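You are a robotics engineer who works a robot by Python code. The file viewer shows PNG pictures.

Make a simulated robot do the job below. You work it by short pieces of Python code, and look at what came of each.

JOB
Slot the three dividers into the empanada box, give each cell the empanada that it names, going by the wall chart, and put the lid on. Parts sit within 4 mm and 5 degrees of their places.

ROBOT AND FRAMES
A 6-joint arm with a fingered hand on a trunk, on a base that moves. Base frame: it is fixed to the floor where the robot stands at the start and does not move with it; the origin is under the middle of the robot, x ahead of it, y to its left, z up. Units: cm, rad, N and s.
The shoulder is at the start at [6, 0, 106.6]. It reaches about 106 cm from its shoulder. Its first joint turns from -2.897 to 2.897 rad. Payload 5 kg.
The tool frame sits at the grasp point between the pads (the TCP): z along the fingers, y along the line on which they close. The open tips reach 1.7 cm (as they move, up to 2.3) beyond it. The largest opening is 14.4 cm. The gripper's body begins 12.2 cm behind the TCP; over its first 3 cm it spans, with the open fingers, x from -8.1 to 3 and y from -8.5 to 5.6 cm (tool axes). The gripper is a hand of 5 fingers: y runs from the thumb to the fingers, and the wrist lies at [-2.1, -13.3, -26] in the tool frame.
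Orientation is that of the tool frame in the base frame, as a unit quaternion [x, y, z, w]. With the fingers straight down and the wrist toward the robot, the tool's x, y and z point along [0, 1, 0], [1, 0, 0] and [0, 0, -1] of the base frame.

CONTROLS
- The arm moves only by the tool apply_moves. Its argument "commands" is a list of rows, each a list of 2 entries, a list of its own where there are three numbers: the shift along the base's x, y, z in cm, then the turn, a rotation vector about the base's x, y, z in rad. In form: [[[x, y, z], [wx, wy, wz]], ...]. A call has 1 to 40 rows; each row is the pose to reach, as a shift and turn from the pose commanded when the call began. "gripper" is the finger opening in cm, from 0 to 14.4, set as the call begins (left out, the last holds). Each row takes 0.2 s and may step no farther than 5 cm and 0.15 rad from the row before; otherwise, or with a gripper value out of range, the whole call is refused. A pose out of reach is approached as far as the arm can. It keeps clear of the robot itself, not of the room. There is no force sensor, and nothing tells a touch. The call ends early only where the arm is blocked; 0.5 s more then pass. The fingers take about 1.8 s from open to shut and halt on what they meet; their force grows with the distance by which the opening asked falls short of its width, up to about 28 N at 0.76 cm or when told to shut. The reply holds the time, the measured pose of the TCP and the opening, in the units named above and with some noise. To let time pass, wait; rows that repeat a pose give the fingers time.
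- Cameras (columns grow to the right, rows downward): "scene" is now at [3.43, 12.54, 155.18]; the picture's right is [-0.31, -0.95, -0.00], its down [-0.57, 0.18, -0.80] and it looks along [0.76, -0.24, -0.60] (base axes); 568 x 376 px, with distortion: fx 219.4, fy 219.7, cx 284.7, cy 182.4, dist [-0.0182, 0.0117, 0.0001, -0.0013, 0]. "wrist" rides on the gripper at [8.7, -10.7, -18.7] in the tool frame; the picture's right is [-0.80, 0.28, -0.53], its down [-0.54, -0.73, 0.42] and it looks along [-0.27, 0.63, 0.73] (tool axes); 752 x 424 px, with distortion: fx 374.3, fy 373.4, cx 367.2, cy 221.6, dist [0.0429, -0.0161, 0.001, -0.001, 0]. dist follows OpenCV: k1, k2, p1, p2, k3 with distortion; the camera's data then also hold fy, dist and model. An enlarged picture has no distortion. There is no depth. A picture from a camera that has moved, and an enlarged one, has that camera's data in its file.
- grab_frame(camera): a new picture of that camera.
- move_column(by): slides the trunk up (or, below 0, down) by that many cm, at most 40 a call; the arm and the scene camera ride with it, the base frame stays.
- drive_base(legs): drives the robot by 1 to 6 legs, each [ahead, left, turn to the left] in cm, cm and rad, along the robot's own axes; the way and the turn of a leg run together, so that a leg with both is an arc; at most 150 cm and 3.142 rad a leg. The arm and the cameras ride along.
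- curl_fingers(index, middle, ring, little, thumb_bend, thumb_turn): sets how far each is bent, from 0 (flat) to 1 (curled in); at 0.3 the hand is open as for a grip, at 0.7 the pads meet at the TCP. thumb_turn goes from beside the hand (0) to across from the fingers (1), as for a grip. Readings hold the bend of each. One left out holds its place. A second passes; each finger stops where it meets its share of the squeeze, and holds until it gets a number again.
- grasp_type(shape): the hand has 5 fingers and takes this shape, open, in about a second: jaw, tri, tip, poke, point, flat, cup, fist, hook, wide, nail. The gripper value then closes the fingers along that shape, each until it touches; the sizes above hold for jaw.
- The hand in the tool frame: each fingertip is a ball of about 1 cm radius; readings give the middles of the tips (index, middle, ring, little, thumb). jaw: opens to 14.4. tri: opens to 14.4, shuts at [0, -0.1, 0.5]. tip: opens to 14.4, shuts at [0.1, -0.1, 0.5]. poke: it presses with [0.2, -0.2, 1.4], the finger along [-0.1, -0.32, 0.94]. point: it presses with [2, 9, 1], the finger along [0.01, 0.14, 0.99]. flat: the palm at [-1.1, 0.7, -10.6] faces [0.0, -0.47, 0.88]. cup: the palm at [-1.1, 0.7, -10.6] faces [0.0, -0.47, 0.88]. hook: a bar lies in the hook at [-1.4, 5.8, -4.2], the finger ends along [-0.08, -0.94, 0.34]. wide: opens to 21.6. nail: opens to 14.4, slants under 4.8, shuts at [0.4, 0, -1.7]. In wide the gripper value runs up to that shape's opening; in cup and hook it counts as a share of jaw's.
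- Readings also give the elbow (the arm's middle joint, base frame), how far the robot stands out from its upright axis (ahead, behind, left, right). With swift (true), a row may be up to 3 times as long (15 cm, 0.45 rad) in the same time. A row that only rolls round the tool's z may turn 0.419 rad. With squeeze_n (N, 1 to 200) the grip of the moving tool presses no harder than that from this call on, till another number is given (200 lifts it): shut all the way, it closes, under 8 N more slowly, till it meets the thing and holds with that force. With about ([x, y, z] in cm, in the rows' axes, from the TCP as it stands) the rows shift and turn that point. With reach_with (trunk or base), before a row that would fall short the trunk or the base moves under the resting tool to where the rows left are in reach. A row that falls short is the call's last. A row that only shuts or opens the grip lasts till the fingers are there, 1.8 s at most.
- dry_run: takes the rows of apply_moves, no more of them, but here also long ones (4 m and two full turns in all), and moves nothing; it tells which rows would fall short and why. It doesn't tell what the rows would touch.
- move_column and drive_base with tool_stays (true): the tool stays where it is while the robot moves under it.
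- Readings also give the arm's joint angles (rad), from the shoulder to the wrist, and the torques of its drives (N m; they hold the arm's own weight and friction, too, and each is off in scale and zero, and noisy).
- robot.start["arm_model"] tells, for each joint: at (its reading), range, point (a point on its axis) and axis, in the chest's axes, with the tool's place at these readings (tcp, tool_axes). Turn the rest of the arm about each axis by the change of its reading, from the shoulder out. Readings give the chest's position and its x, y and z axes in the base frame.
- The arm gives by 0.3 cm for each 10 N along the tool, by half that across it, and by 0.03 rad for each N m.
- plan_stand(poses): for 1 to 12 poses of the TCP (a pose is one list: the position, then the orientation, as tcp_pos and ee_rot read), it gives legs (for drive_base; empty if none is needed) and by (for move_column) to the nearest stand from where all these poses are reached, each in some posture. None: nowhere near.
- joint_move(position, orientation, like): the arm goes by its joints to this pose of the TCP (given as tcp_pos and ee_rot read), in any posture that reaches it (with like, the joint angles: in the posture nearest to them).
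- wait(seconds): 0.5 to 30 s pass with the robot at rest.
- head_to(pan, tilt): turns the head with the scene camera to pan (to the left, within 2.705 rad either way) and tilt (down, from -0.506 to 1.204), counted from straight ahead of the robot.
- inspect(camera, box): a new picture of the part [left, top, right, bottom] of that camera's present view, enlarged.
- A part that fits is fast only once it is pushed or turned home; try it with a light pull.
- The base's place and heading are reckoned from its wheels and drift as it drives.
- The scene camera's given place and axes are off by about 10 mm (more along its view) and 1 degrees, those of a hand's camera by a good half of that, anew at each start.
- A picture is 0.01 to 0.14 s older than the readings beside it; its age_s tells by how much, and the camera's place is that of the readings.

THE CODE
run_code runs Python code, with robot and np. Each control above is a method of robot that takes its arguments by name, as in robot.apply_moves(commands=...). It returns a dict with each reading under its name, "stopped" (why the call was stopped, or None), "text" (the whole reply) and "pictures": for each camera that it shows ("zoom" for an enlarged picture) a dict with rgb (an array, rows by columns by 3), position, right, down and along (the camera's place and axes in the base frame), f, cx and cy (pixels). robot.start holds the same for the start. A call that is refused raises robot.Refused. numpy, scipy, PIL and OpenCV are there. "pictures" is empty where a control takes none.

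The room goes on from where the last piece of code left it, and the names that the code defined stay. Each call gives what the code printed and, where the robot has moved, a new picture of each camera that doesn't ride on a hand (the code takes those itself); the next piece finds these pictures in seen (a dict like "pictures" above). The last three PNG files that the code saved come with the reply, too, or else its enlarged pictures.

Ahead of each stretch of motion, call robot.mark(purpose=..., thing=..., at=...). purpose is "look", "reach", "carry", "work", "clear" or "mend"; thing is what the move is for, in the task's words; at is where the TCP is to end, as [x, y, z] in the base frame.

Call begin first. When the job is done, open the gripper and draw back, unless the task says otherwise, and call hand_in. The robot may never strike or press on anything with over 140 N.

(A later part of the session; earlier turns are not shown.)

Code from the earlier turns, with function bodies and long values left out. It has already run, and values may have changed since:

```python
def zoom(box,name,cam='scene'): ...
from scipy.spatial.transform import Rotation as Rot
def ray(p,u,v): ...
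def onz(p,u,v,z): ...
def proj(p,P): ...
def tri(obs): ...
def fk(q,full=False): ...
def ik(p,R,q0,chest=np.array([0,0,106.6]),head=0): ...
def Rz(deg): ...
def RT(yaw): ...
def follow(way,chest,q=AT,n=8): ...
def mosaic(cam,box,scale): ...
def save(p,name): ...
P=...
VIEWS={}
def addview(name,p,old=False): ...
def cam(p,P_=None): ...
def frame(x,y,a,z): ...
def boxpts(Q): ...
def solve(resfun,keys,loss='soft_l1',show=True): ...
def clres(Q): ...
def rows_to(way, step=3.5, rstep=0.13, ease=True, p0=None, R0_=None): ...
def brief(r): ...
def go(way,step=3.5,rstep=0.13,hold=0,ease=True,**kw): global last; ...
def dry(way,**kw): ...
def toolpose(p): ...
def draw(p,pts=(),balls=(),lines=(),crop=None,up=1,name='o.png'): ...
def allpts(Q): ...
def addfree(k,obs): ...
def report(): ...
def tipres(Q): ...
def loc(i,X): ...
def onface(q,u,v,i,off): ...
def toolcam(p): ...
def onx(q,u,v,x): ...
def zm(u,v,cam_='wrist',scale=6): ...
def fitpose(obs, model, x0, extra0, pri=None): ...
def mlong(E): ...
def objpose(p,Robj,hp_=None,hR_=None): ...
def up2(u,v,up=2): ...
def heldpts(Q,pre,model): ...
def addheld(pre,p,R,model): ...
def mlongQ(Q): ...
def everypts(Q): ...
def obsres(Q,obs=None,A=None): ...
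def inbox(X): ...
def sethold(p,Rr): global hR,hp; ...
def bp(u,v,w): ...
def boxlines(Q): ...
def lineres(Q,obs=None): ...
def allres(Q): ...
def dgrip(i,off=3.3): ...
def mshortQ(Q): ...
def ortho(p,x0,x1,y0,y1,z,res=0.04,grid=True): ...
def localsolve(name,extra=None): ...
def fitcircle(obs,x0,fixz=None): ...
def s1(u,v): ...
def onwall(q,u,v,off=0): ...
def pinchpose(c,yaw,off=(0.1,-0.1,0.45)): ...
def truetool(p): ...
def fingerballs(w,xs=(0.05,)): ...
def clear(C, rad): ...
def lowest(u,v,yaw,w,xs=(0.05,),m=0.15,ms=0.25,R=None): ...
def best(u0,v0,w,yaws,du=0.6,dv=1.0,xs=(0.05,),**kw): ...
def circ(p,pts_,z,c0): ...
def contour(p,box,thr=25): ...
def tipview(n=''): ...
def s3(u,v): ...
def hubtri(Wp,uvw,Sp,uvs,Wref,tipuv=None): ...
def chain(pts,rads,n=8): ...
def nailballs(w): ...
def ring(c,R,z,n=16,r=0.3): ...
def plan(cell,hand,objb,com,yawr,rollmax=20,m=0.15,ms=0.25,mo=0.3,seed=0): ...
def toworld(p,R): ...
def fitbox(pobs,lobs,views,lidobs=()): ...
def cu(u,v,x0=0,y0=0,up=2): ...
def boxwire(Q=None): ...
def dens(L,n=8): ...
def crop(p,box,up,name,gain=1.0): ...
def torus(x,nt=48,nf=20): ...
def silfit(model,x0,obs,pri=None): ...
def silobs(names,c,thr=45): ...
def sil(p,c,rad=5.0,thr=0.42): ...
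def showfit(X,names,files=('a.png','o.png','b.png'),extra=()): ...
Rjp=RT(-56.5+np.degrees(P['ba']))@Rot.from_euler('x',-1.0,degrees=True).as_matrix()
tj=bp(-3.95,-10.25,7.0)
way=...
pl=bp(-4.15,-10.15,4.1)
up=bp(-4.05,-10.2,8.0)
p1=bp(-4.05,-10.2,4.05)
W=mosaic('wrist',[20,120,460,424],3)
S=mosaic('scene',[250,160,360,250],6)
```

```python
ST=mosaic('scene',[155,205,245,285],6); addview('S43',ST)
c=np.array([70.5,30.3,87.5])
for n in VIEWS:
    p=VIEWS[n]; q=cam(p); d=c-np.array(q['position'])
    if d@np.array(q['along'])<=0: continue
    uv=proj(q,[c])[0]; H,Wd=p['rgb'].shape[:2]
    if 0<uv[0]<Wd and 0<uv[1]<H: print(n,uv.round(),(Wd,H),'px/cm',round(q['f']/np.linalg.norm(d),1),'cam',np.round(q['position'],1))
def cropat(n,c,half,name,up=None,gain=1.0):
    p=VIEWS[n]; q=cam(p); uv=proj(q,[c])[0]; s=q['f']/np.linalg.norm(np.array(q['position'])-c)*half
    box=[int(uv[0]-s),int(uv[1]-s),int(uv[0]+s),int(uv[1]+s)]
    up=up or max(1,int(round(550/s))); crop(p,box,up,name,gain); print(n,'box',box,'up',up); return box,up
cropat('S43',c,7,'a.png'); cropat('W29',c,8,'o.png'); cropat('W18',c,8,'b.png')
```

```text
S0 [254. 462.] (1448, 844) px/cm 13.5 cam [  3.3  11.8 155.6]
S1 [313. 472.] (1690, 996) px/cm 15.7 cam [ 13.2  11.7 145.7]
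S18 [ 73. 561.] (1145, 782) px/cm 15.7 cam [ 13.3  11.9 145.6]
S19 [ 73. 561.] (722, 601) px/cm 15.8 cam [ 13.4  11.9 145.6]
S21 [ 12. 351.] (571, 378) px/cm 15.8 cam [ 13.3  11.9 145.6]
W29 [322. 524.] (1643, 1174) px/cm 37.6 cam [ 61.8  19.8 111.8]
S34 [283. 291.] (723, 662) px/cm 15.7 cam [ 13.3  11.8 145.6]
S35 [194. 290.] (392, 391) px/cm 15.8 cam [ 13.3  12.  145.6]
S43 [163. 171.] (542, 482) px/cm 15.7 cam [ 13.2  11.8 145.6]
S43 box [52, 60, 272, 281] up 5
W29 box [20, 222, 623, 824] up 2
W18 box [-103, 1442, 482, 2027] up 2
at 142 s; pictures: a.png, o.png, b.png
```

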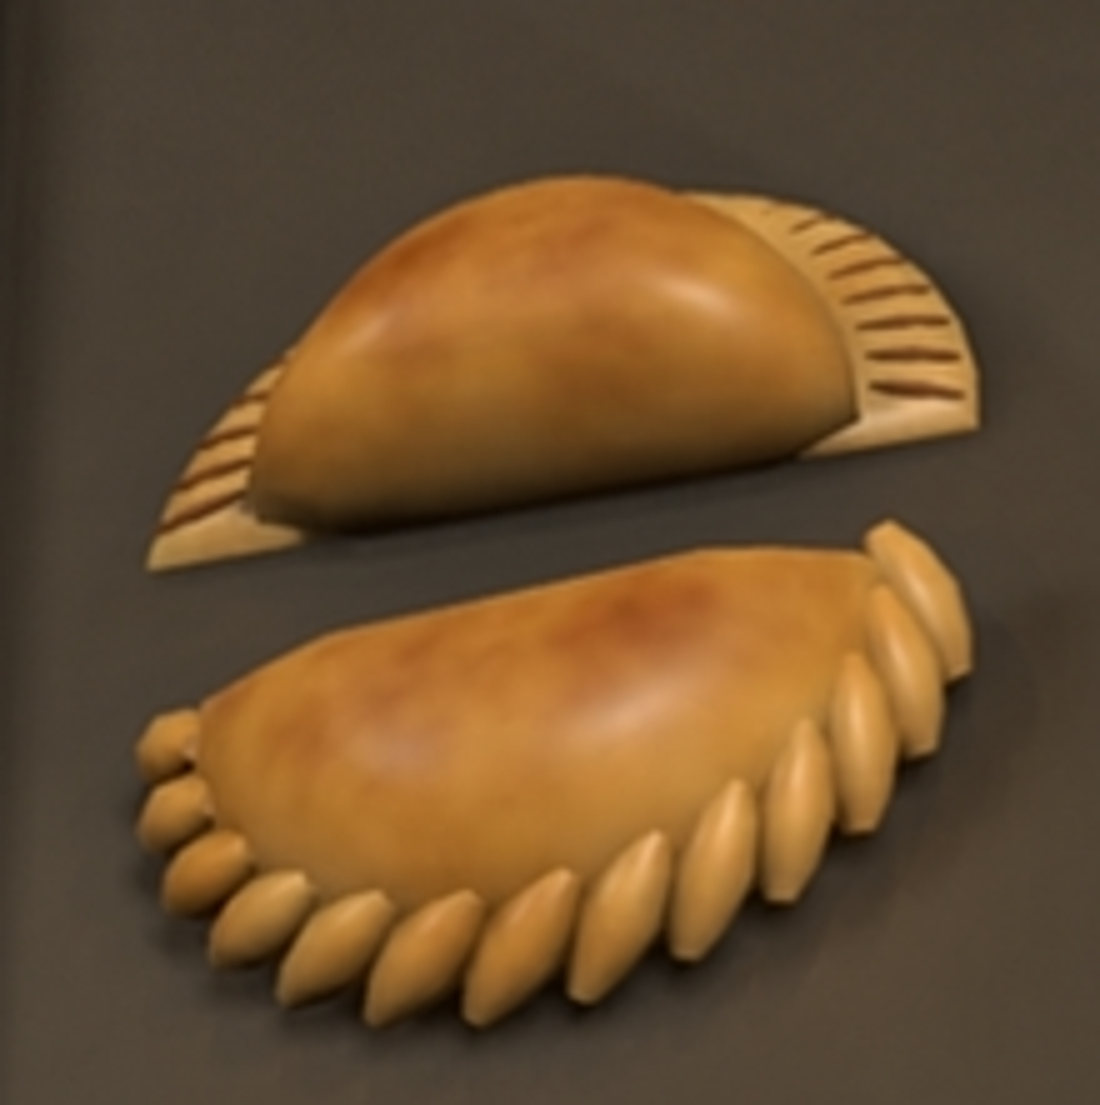

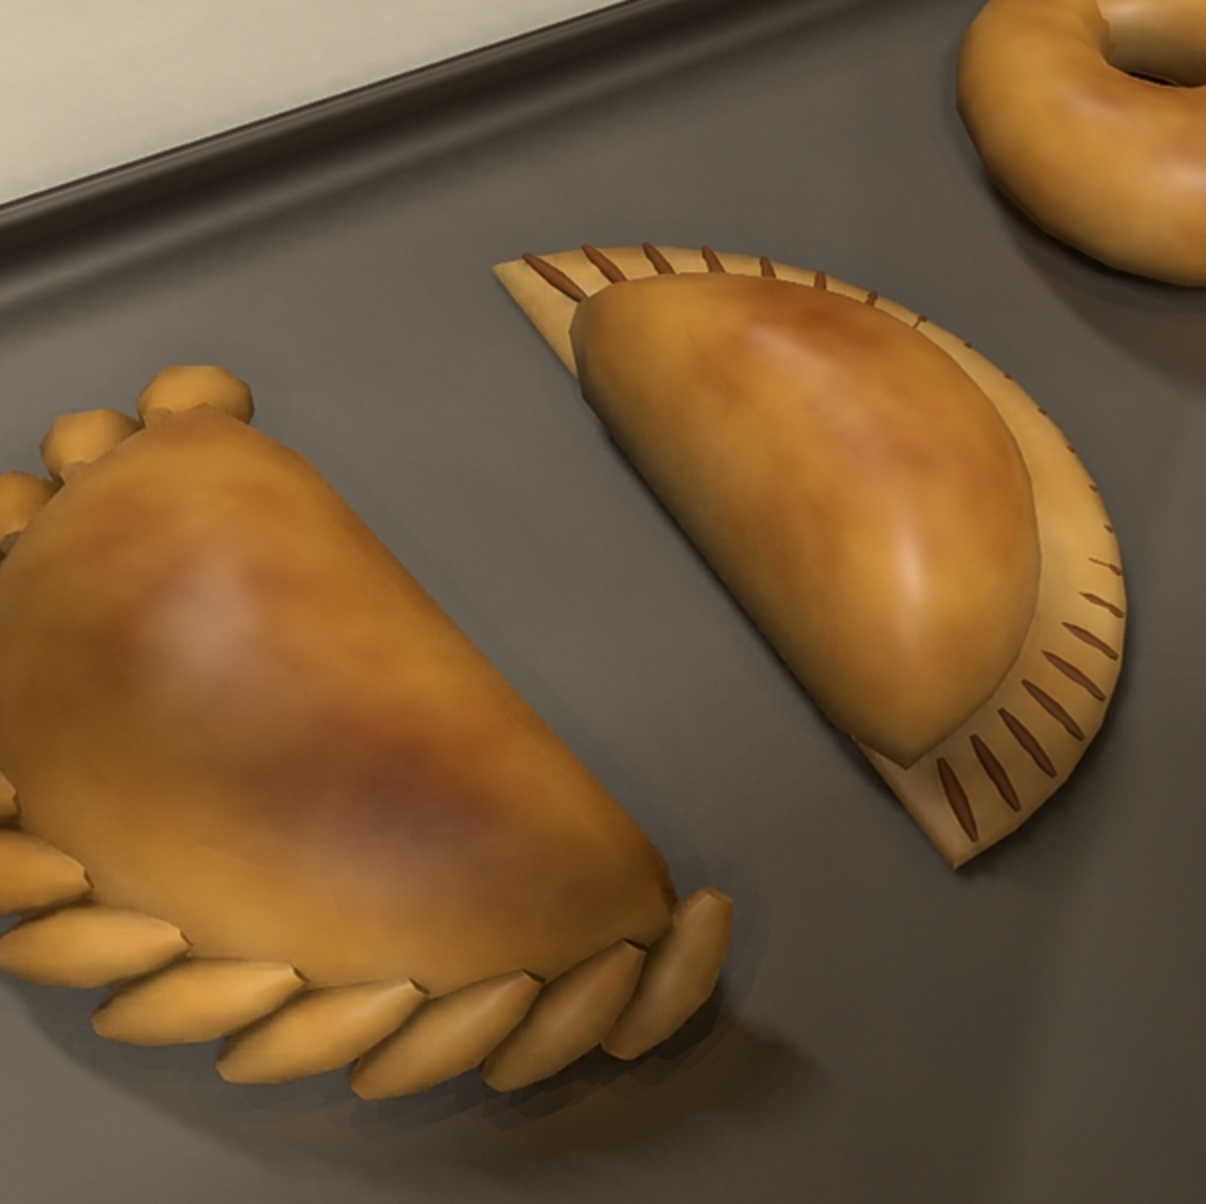

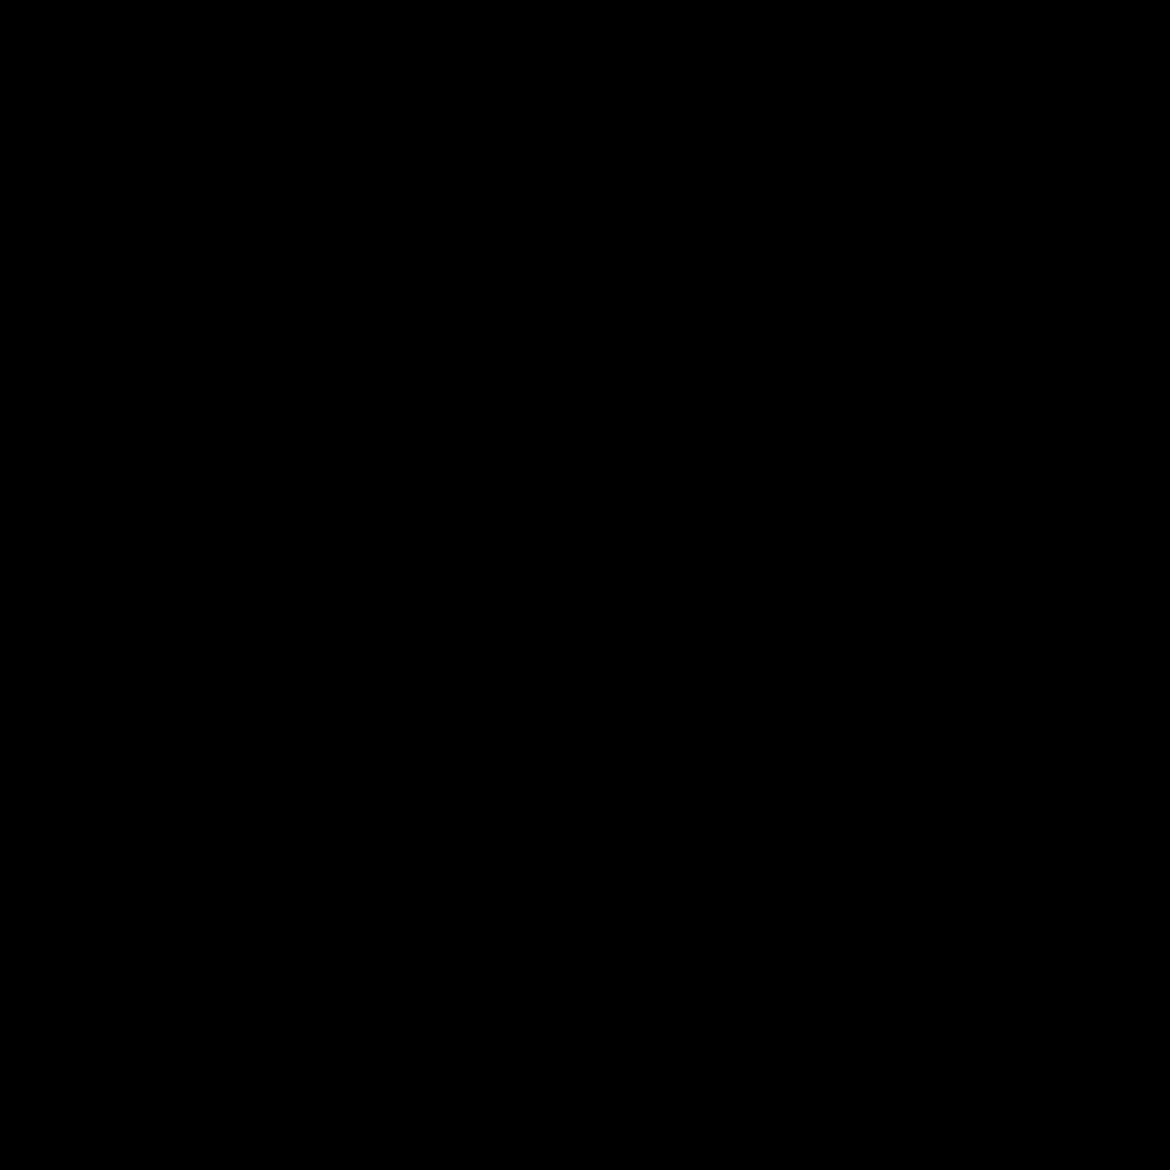

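```python
def cpt(box,up,u,v): return (box[0]+(u+.5)/up-.5, box[1]+(v+.5)/up-.5)
bS=([52,60,272,281],5); bW=([20,222,623,824],2)
qS=cam(VIEWS['S43']); qW=cam(VIEWS['W29'])
c0=np.array([72.09,30.40,86.6]); na=np.array([0.998,-0.059,0]); la_=np.array([0.059,0.998,0])
def sec(q,b,u,v):
    out=[]
    for z in (86.6,87.6,88.6,89.6):
        X=onz(q,*cpt(*b,u,v),z)-c0; out.append((round(X@na,2),round(X@la_,2)))
    return out
for nm,q,b,u,v in [('pollo top S',qS,bS,540,180),('pollo top S2',qS,bS,600,175),('pollo far W',qW,bW,950,355),('pollo far W2',qW,bW,1000,410),('pollo fold S',qS,bS,560,503),('pollo fold W',qW,bW,720,585),
   ('flange far W',qW,bW,1000,366),('flange far W2',qW,bW,1050,415),('carne fold S',qS,bS,520,588),('carne fold S L',qS,bS,340,632),('carne fold S R',qS,bS,700,548),('carne fold W',qW,bW,490,665),('carne fold WL',qW,bW,310,462),('carne fold WR',qW,bW,660,855),
   ('body base W',qW,bW,1040,570),('body base W',qW,bW,1000,690),('body end W',qW,bW,908,767),('carne base S',qS,bS,490,897),('carne braid S',qS,bS,478,1025)]:
    print(nm,sec(q,b,u,v))
def tri2(a,b_):
    return tri([(qS,*cpt(*bS,*a)),(qW,*cpt(*bW,*b_))])
for nm,a,b_ in [('pollo endR',(858,417),(908,767)),('flR',(977,428),(957,867)),('flL',(148,571),(494,266)),('braid1 top',(880,528),(715,893)),('braid2',(877,590),(635,945)),('braid3',(853,657),(533,975)),('braid4',(808,722),(420,985)),('braid5',(740,783),(298,972)),('braid6',(658,833),(185,940)),('braid7',(567,872),(88,882)),('b6low',(582,1002),(0,942)),('b5low',(686,958),(97,1025)),('b4low',(783,900),(222,1072)),('b3low',(860,830),(360,1093))]:
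    X=tri2(a,b_); X=X[0] if isinstance(X,tuple) else X
    print(nm,np.round(X,2),np.round([(X-c0)@na,(X-c0)@la_],2))
```

```text
pollo top S [(np.float64(5.53), np.float64(1.05)), (np.float64(4.46), np.float64(0.66)), (np.float64(3.39), np.float64(0.27)), (np.float64(2.32), np.float64(-0.12))]
pollo top S2 [(np.float64(5.44), np.float64(0.35)), (np.float64(4.37), np.float64(-0.03)), (np.float64(3.3), np.float64(-0.41)), (np.float64(2.24), np.float64(-0.79))]
pollo far W [(np.float64(4.15), np.float64(1.74)), (np.float64(3.6), np.float64(1.23)), (np.float64(3.05), np.float64(0.71)), (np.float64(2.5), np.float64(0.2))]
pollo far W2 [(np.float64(4.23), np.float64(0.78)), (np.float64(3.68), np.float64(0.3)), (np.float64(3.13), np.float64(-0.17)), (np.float64(2.57), np.float64(-0.65))]
pollo fold S [(np.float64(0.12), np.float64(0.19)), (np.float64(-0.86), np.float64(-0.19)), (np.float64(-1.84), np.float64(-0.56)), (np.float64(-2.82), np.float64(-0.94))]
pollo fold W [(np.float64(-0.11), np.float64(-0.08)), (np.float64(-0.49), np.float64(-0.52)), (np.float64(-0.87), np.float64(-0.96)), (np.float64(-1.24), np.float64(-1.4))]
flange far W [(np.float64(4.63), np.float64(1.36)), (np.float64(4.06), np.float64(0.86)), (np.float64(3.5), np.float64(0.37)), (np.float64(2.93), np.float64(-0.13))]
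flange far W2 [(np.float64(4.77), np.float64(0.47)), (np.float64(4.2), np.float64(0.0)), (np.float64(3.63), np.float64(-0.46)), (np.float64(3.05), np.float64(-0.92))]
carne fold S [(np.float64(-1.09), np.float64(0.48)), (np.float64(-2.05), np.float64(0.09)), (np.float64(-3.01), np.float64(-0.29)), (np.float64(-3.97), np.float64(-0.67))]
carne fold S L [(np.float64(-1.28), np.float64(2.37)), (np.float64(-2.23), np.float64(1.95)), (np.float64(-3.19), np.float64(1.54)), (np.float64(-4.14), np.float64(1.13))]
carne fold S R [(np.float64(-0.97), np.float64(-1.45)), (np.float64(-1.93), np.float64(-1.8)), (np.float64(-2.89), np.float64(-2.15)), (np.float64(-3.85), np.float64(-2.5))]
carne fold W [(np.float64(-2.64), np.float64(0.02)), (np.float64(-2.92), np.float64(-0.42)), (np.float64(-3.2), np.float64(-0.87)), (np.float64(-3.48), np.float64(-1.31))]
carne fold WL [(np.float64(-2.82), np.float64(2.96)), (np.float64(-3.09), np.float64(2.4)), (np.float64(-3.36), np.float64(1.84)), (np.float64(-3.63), np.float64(1.28))]
carne fold WR [(np.float64(-2.46), np.float64(-2.76)), (np.float64(-2.74), np.float64(-3.09)), (np.float64(-3.03), np.float64(-3.43)), (np.float64(-3.32), np.float64(-3.76))]
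body base W [(np.float64(3.27), np.float64(-1.47)), (np.float64(2.75), np.float64(-1.86)), (np.float64(2.24), np.float64(-2.24)), (np.float64(1.73), np.float64(-2.63))]
body base W [(np.float64(1.84), np.float64(-2.7)), (np.float64(1.38), np.float64(-3.03)), (np.float64(0.92), np.float64(-3.37)), (np.float64(0.47), np.float64(-3.71))]
body end W [(np.float64(0.33), np.float64(-3.08)), (np.float64(-0.07), np.float64(-3.4)), (np.float64(-0.46), np.float64(-3.72)), (np.float64(-0.86), np.float64(-4.04))]
carne base S [(np.float64(-5.54), np.float64(0.24)), (np.float64(-6.42), np.float64(-0.13)), (np.float64(-7.3), np.float64(-0.51)), (np.float64(-8.19), np.float64(-0.89))]
carne braid S [(np.float64(-7.27), np.float64(0.15)), (np.float64(-8.12), np.float64(-0.23)), (np.float64(-8.97), np.float64(-0.6)), (np.float64(-9.83), np.float64(-0.98))]
pollo endR [72.02 27.17 87.13] [ 0.12 -3.22]
flR [71.83 25.95 86.74] [ 0.01 -4.46]
flL [72.39 34.95 86.77] [0.03 4.56]
braid1 top [69.12 26.63 88.26] [-2.74 -3.94]
braid2 [68.23 26.61 88.22] [-3.63 -4.01]
braid3 [67.36 26.86 88.18] [-4.51 -3.82]
braid4 [66.58 27.3  88.18] [-5.32 -3.42]
braid5 [65.89 27.96 88.21] [-6.04 -2.8 ]
braid6 [65.4  28.72 88.27] [-6.58 -2.07]
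braid7 [65.14 29.61 88.26] [-6.89 -1.2 ]
b6low [64.49 29.85 87.01] [-7.56 -1.  ]
b5low [64.6  28.73 87.16] [-7.37 -2.11]
b4low [65.07 27.77 87.18] [-6.85 -3.04]
b3low [65.79 26.97 87.18] [-6.09 -3.79]
at 142 s; pictures: none, as the robot has not moved
```

```python
Rp=RT(-3.4)
def pp(a,l,z): return c0+na*a+la_*l+np.array([0,0,z])
gp=pp(1.95,0.04,1.02)-Rp@np.array([0.0,-0.09,0.5])
print(gp)
robot.mark(purpose="reach",thing="pollo empanada",at=[float(x) for x in gp])
way=[(np.array([68.0,6.0,96.0]),RT(-26)),(gp+[-0.6,-3.0,6.0],RT(-5.5)),(gp+[0,0,3.7],Rp,1.5)]
dry(way)
r=go(way,step=4.5,gripper=4.9)
W=mosaic('wrist',[120,160,460,424],3); addview('W44',W)
S=mosaic('scene',[155,205,225,270],6); addview('S44',S)
th=np.linspace(-np.pi/2,np.pi/2,25)
FL=np.array([pp(4.55*np.cos(t),0.05+4.51*np.sin(t),0.2) for t in th]+[pp(0,-4.46,0.2)])
BB=np.array([pp(0.1+3.4*np.cos(t),0.04+3.26*np.sin(t),0.53) for t in th])
CF=np.array([pp(-2.97-0.064*l,l,1.0) for l in np.linspace(-3,3,7)])
draw(W,lines=[FL,BB,CF],name='a.png'); draw(S,lines=[FL,BB,CF],name='o.png',up=2)
tp,tR=truetool(W); tips=np.array(r['fingertips'])[[0,4]]@tR.T+tp
print('tips a,l,z',[np.round([(t-c0)@na,(t-c0)@la_,t[2]-86.6],2) for t in tips])
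```

```text
[74.13 30.32 88.12]
every row is in reach
fingertips at the last pose, as now bent (base frame): [[78.1, 30.1, 91.2], [73.5, 29.2, 98.5], [72.9, 26.9, 99.6], [72.7, 25.3, 100.6], [69.9, 30.5, 91.4]]
t 145.8 stop None tcp [74.26, 30.43, 91.91] cmd [74.13 30.32 91.82] rot err [-0.001, 0.001, -0.0] w 4.67 
  q [-0.569, 0.288, 0.0, 1.656, -0.78, 0.848, 0.74] tau [0.69, -26.52, 1.64, -18.75, -0.94, -1.47, 0.13] chest [9.77, 0.21, 96.51] 
  tips [[-0.03, 3.41, 0.53], [-1.24, -0.61, -6.69], [-3.49, -1.05, -7.93], [-5.17, -1.18, -8.74], [0.05, -3.63, 0.51]] bend [0.56, 0.93, 0.95, 0.96, 0.57, 1.0]
tips a,l,z [array([5.75, 0.  , 4.9 ]), array([-1.29,  0.08,  4.91])]
at 146 s; pictures: scene, a.png, o.png
```

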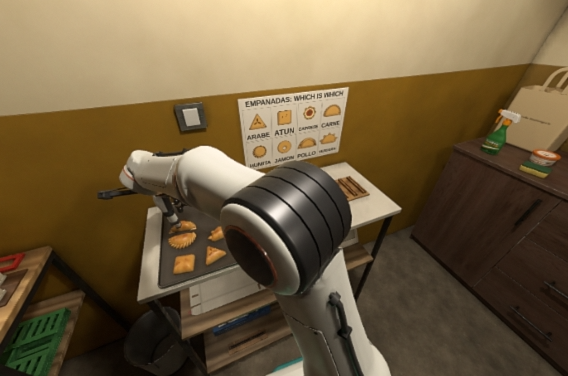

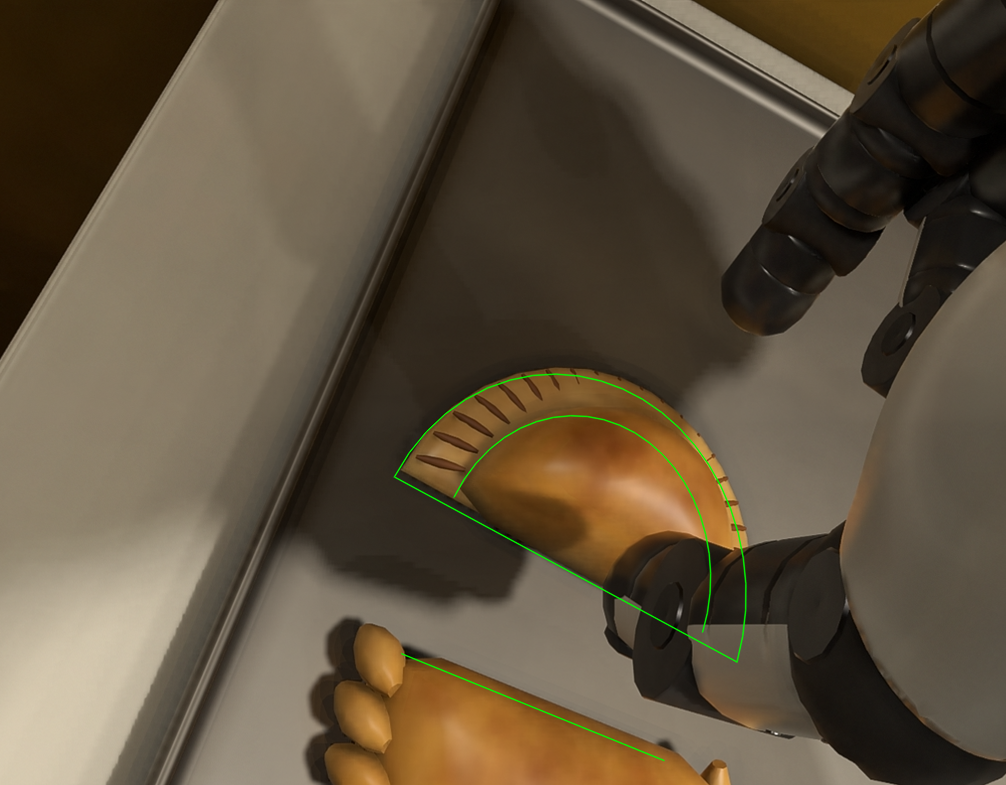

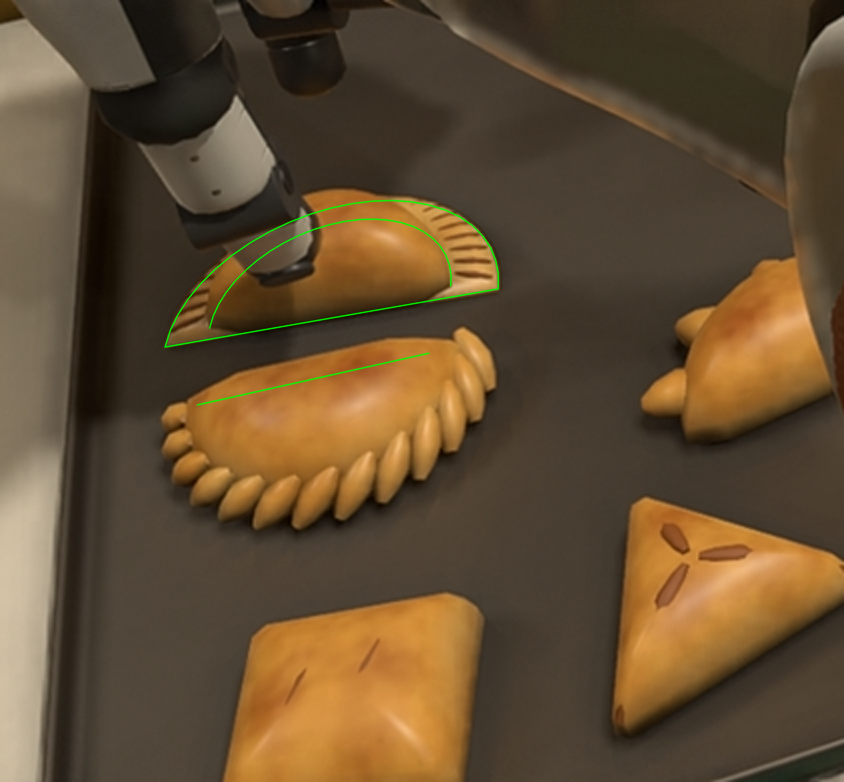

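```python
gp=pp(1.98,-0.08,0.95)-Rp@np.array([0.0,-0.09,0.5])
r=go([(gp-na*0.15+[0,0,1.4],Rp,1.2),(gp,Rp,0.4)])
W=mosaic('wrist',[180,200,440,424],4); addview('W45',W)
S=mosaic('scene',[155,205,225,270],6); addview('S45',S)
draw(W,lines=[FL,BB,CF],name='a.png'); draw(S,lines=[FL,BB,CF],name='o.png',up=2)
tp,tR=truetool(W); tips=np.array(r['fingertips'])[[0,4]]@tR.T+tp
print('tips a,l,z',[np.round([(t-c0)@na,(t-c0)@la_,t[2]-86.6],2) for t in tips])
```

```text
t 147.4 stop None tcp [74.22, 30.18, 88.2] cmd [74.15 30.2  88.05] rot err [0.0, 0.0, -0.0] w 4.66 
  q [-0.567, 0.321, 0.0, 1.71, -0.813, 0.763, 0.838] tau [1.11, -23.51, 1.42, -16.08, -0.85, -1.21, 0.17] chest [9.75, 0.2, 96.52] 
  tips [[-0.03, 3.41, 0.53], [-1.24, -0.61, -6.69], [-3.49, -1.05, -7.93], [-5.17, -1.18, -8.74], [0.05, -3.63, 0.51]] bend [0.56, 0.93, 0.95, 0.96, 0.57, 1.0]
tips a,l,z [array([ 5.61, -0.17,  1.05]), array([-1.43, -0.1 ,  1.06])]
at 147 s; pictures: scene, a.png, o.png
```

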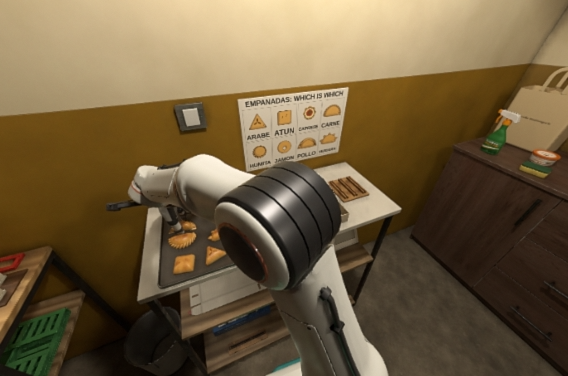

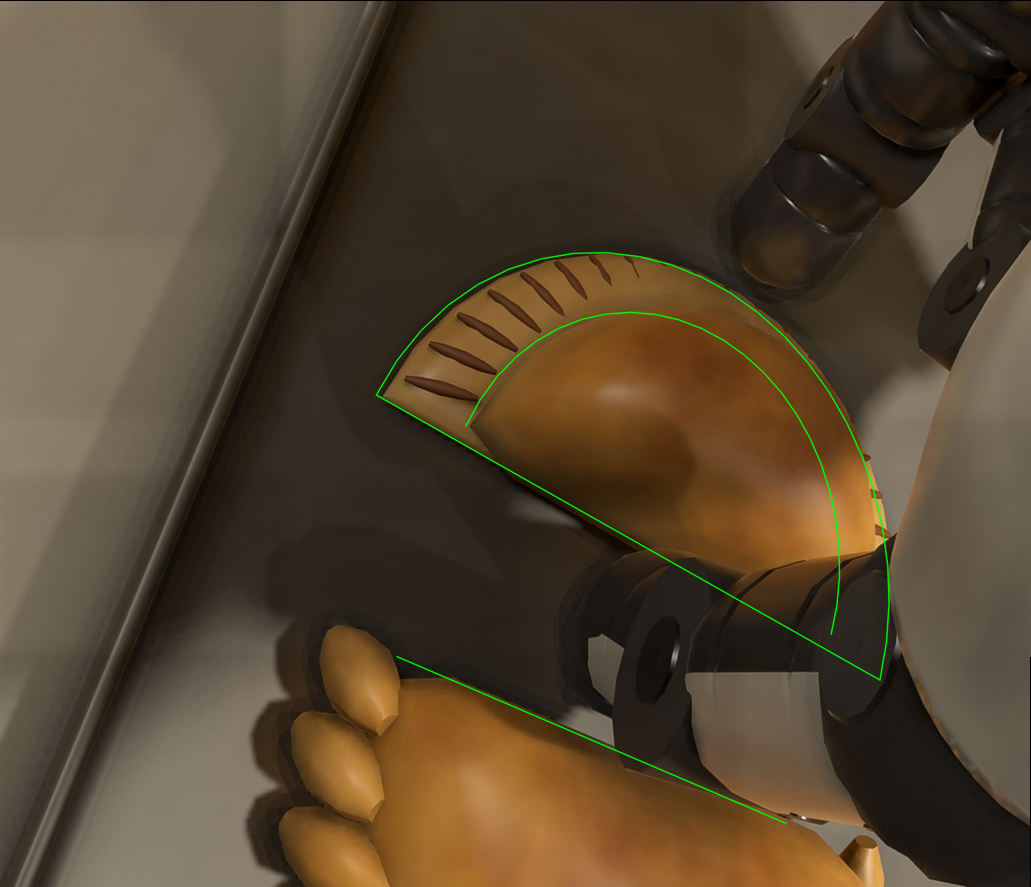

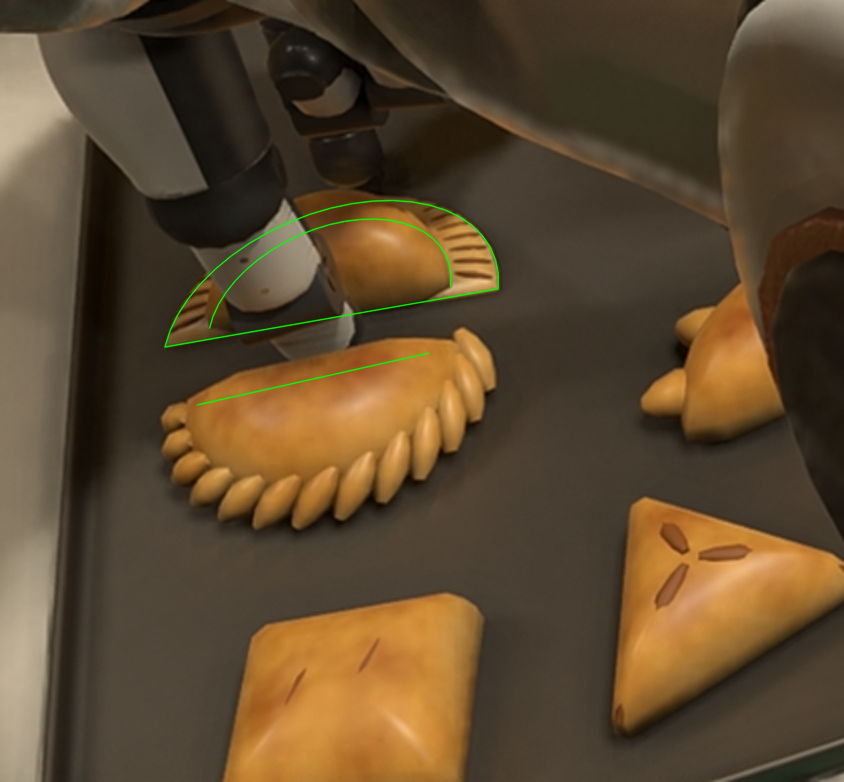

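```python
r=robot.apply_moves(commands=[[[0,0,0],[0,0,0]]],gripper=2.8,squeeze_n=8); last=r
print(r['gripper_width'],r['fingertips'],r['tcp_pos'],r['joint torques'],r['time_s'])
W=mosaic('wrist',[180,200,440,424],4); addview('W46',W)
S=mosaic('scene',[155,205,225,270],6); addview('S46',S)
draw(W,lines=[FL,BB,CF],name='a.png'); draw(S,lines=[FL,BB,CF],name='o.png',up=2)
tp,tR=truetool(W); tips=np.array(r['fingertips'])[[0,4]]@tR.T+tp
print('tips a,l,z',[np.round([(t-c0)@na,(t-c0)@la_,t[2]-86.6],2) for t in tips])
```

```text
3.29 [[-0.07, 2.92, 0.58], [-1.24, -0.61, -6.69], [-3.49, -1.05, -7.93], [-5.17, -1.18, -8.74], [0.01, -3.04, 0.52]] [74.24, 30.21, 88.24] [0.73, -24.67, 1.3, -15.2, -0.86, -1.12, 0.16] 148.1
tips a,l,z [array([ 5.19, -0.1 ,  1.11]), array([-0.76, -0.03,  1.16])]
at 148 s; pictures: scene, a.png, o.png
```

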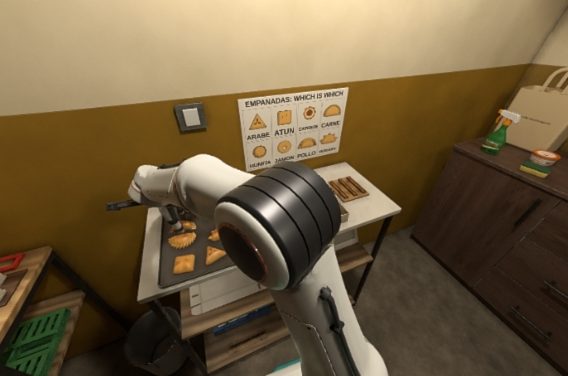

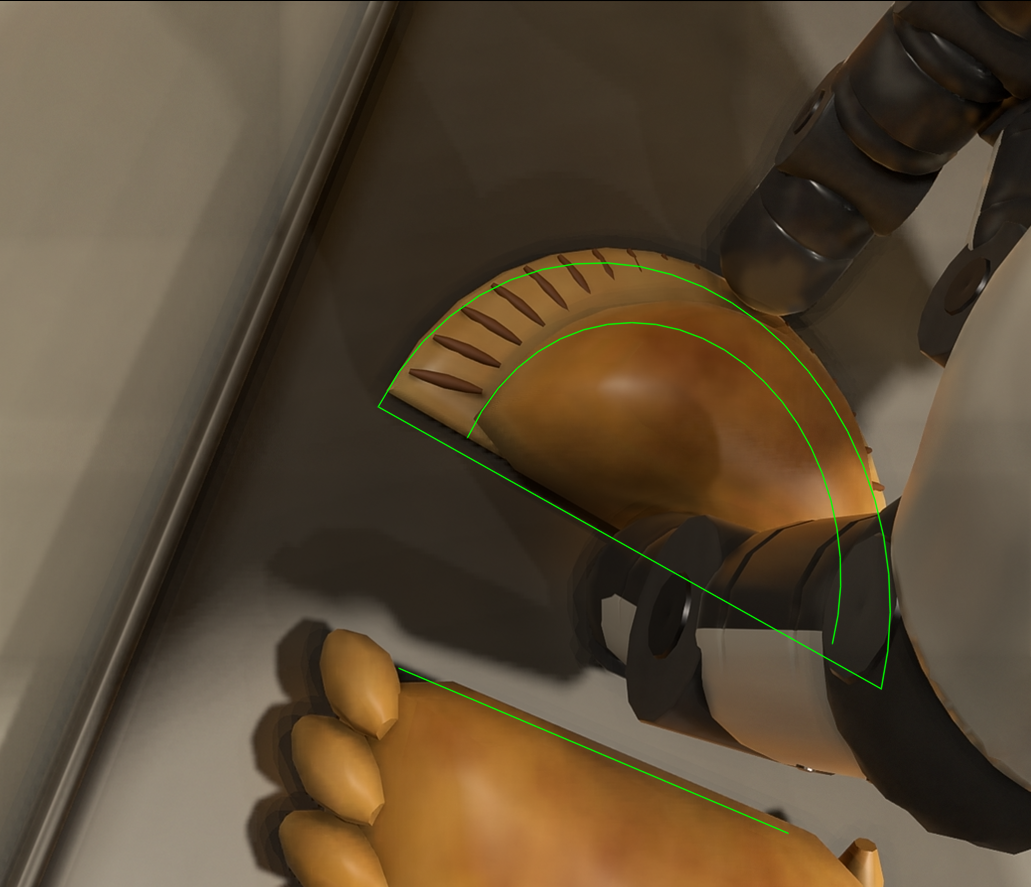

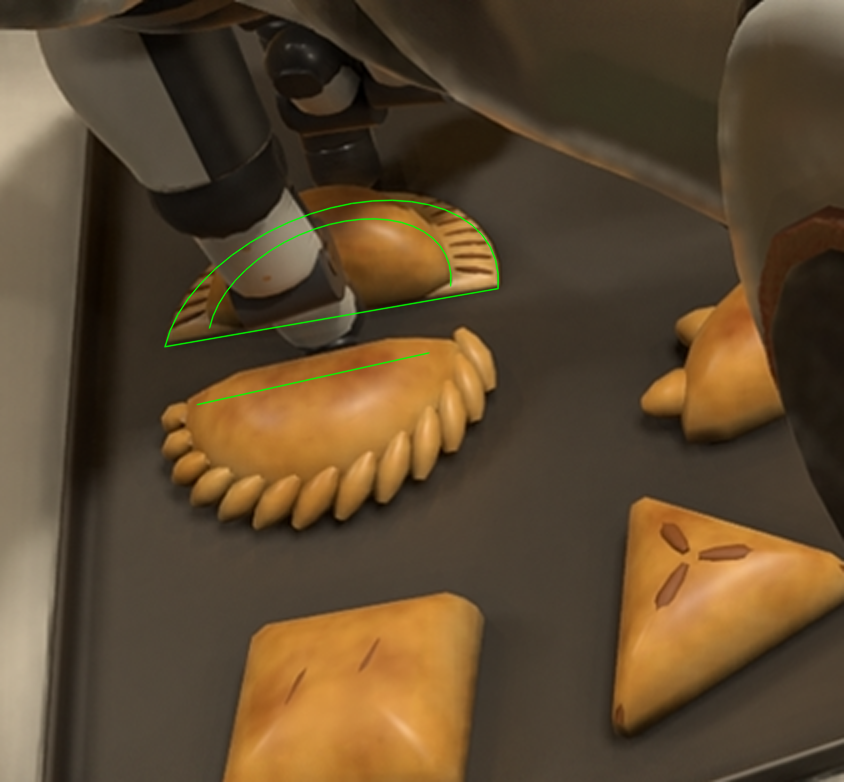

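```python
r=robot.wait(seconds=0.5); last=r
print(r['gripper_width'],r['fingertips'],r['bend'],r['tcp_pos'],r['joint torques'],r['time_s'])
W=mosaic('wrist',[180,200,440,424],4); addview('W47',W)
S=mosaic('scene',[155,205,225,270],6); addview('S47',S)
draw(W,lines=[FL,BB,CF],name='a.png'); draw(S,lines=[FL,BB,CF],name='o.png',up=2)
tp,tR=truetool(W); tips=np.array(r['fingertips'])[[0,4]]@tR.T+tp
print('tips a,l,z',[np.round([(t-c0)@na,(t-c0)@la_,t[2]-86.6],2) for t in tips])
```

```text
3.51 [[0.08, 2.74, 0.64], [-1.21, -0.47, -7.41], [-3.57, -0.99, -8.38], [-5.04, -1.04, -9.28], [0.03, -2.9, 0.44]] [0.59, 0.96, 0.97, 0.99, 0.6, 1.0] [74.22, 30.19, 88.21] [0.79, -25.31, 1.08, -16.05, -0.83, -1.35, 0.18] 148.6
tips a,l,z [array([5.02, 0.06, 1.03]), array([-0.62, -0.01,  1.2 ])]
at 149 s; pictures: scene, a.png, o.png
```

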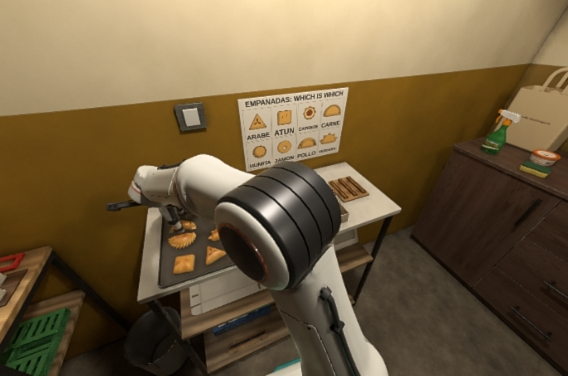

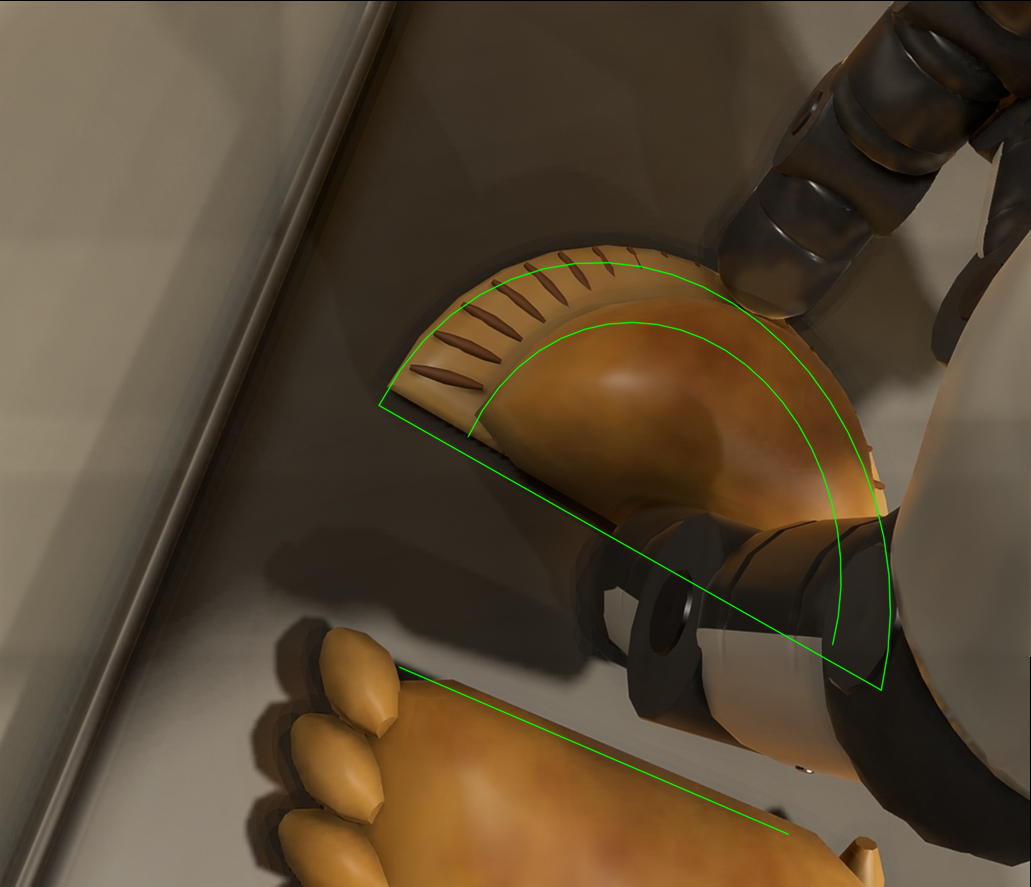

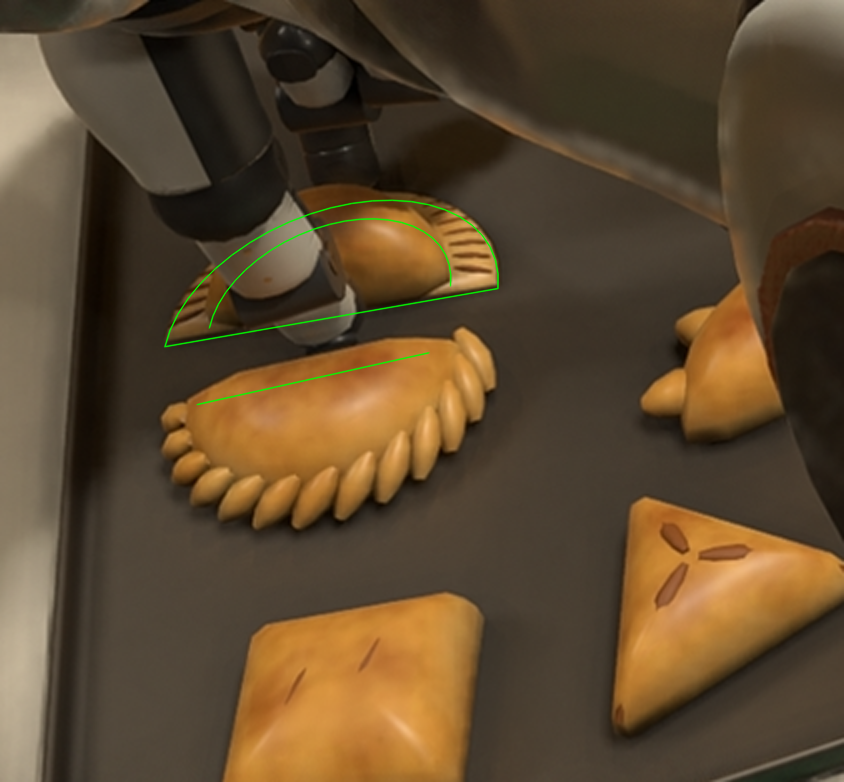

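```python
robot.mark(purpose="carry",thing="pollo empanada",at=[float(x) for x in bp(3.85,0,5.0)])
tp0,tR0=truetool(W)
r=go([(gp+[0,0,0.8],Rp,0.3),(gp+[0,0,2.0],Rp,0.6)])
W=mosaic('wrist',[180,200,440,424],4); addview('W48',W)
S=mosaic('scene',[155,205,225,270],6); addview('S48',S)
tp,tR=truetool(W)
mv=lambda X:((X+na*0.3-tp0)@tR0)@tR.T+tp
draw(W,lines=[mv(FL),mv(BB),CF],name='a.png'); draw(S,lines=[mv(FL),mv(BB),CF],name='o.png',up=2)
```

```text
t 150.3 stop None tcp [74.26, 30.17, 90.06] cmd [74.15 30.2  90.05] rot err [0.0, 0.003, 0.001] w 2.95 
  q [-0.565, 0.304, 0.0, 1.686, -0.794, 0.803, 0.787] tau [0.76, -25.96, 1.3, -18.06, -0.88, -1.43, 0.23] chest [9.77, 0.21, 96.51] 
  tips [[0.06, 2.11, 0.53], [-1.17, -0.52, -7.56], [-3.55, -0.84, -8.55], [-5.19, -1.17, -9.38], [-0.05, -2.14, 0.31]] bend [0.64, 0.97, 0.98, 0.99, 0.62, 1.0]
at 150 s; pictures: scene, a.png, o.png
```

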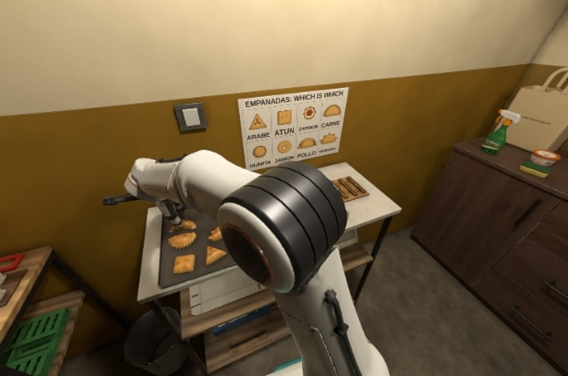

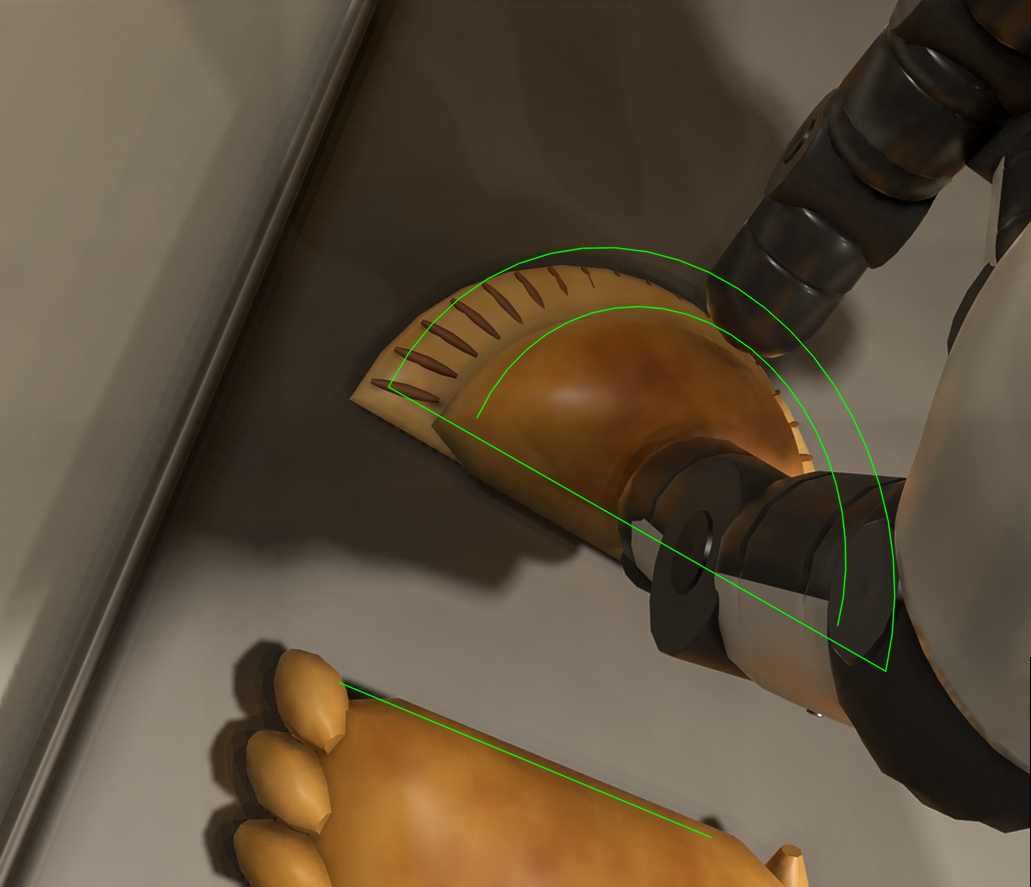

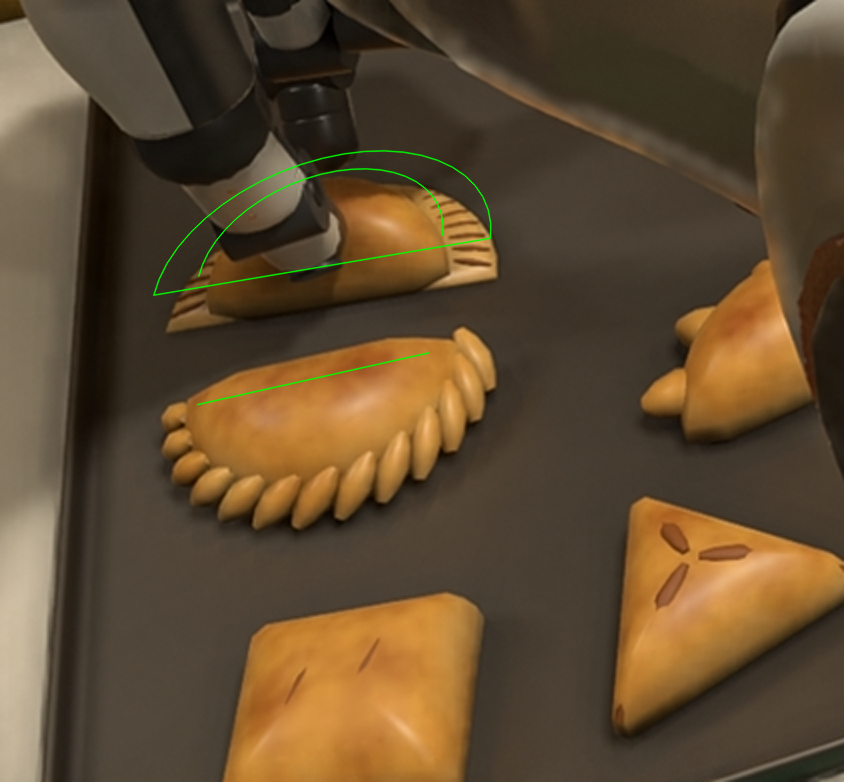

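```python
B,rad=nailballs(5.05)
print(np.round(np.c_[B,rad],2))
crop(VIEWS['W48'],(330,230,880,620),2,'a.png',1.4)
crop(VIEWS['S48'],(60,70,270,230),5,'o.png',1.2)
```

```text
[[ 0.05 -3.62 -1.45  1.12]
 [ 0.04 -4.06 -1.67  1.15]
 [ 0.03 -4.5  -1.89  1.17]
 [ 0.03 -4.94 -2.11  1.2 ]
 [ 0.02 -5.38 -2.33  1.22]
 [ 0.01 -5.82 -2.55  1.25]
 [ 0.01 -6.25 -2.77  1.27]
 [ 0.   -6.69 -2.99  1.3 ]
 [ 0.   -6.69 -2.99  1.3 ]
 [ 0.   -6.72 -3.61  1.3 ]
 [ 0.   -6.75 -4.22  1.3 ]
 [ 0.   -6.78 -4.84  1.3 ]
 [ 0.   -6.81 -5.45  1.3 ]
 [ 0.   -6.84 -6.07  1.3 ]
 [ 0.   -6.87 -6.68  1.3 ]
 [ 0.   -6.9  -7.3   1.3 ]
 [ 0.15  3.52 -1.44  1.05]
 [ 0.14  3.79 -1.65  1.07]
 [ 0.13  4.05 -1.86  1.09]
 [ 0.13  4.32 -2.07  1.11]
 [ 0.12  4.58 -2.28  1.14]
 [ 0.11  4.84 -2.49  1.16]
 [ 0.11  5.11 -2.7   1.18]
 [ 0.1   5.37 -2.91  1.2 ]
 [ 0.1   5.37 -2.91  1.2 ]
 [ 0.1   5.71 -3.27  1.2 ]
 [ 0.1   6.06 -3.64  1.2 ]
 [ 0.1   6.4  -4.    1.2 ]
 [ 0.1   6.74 -4.37  1.2 ]
 [ 0.1   7.08 -4.73  1.2 ]
 [ 0.1   7.42 -5.1   1.2 ]
 [ 0.1   7.77 -5.46  1.2 ]]
at 150 s; pictures: a.png, o.png
```

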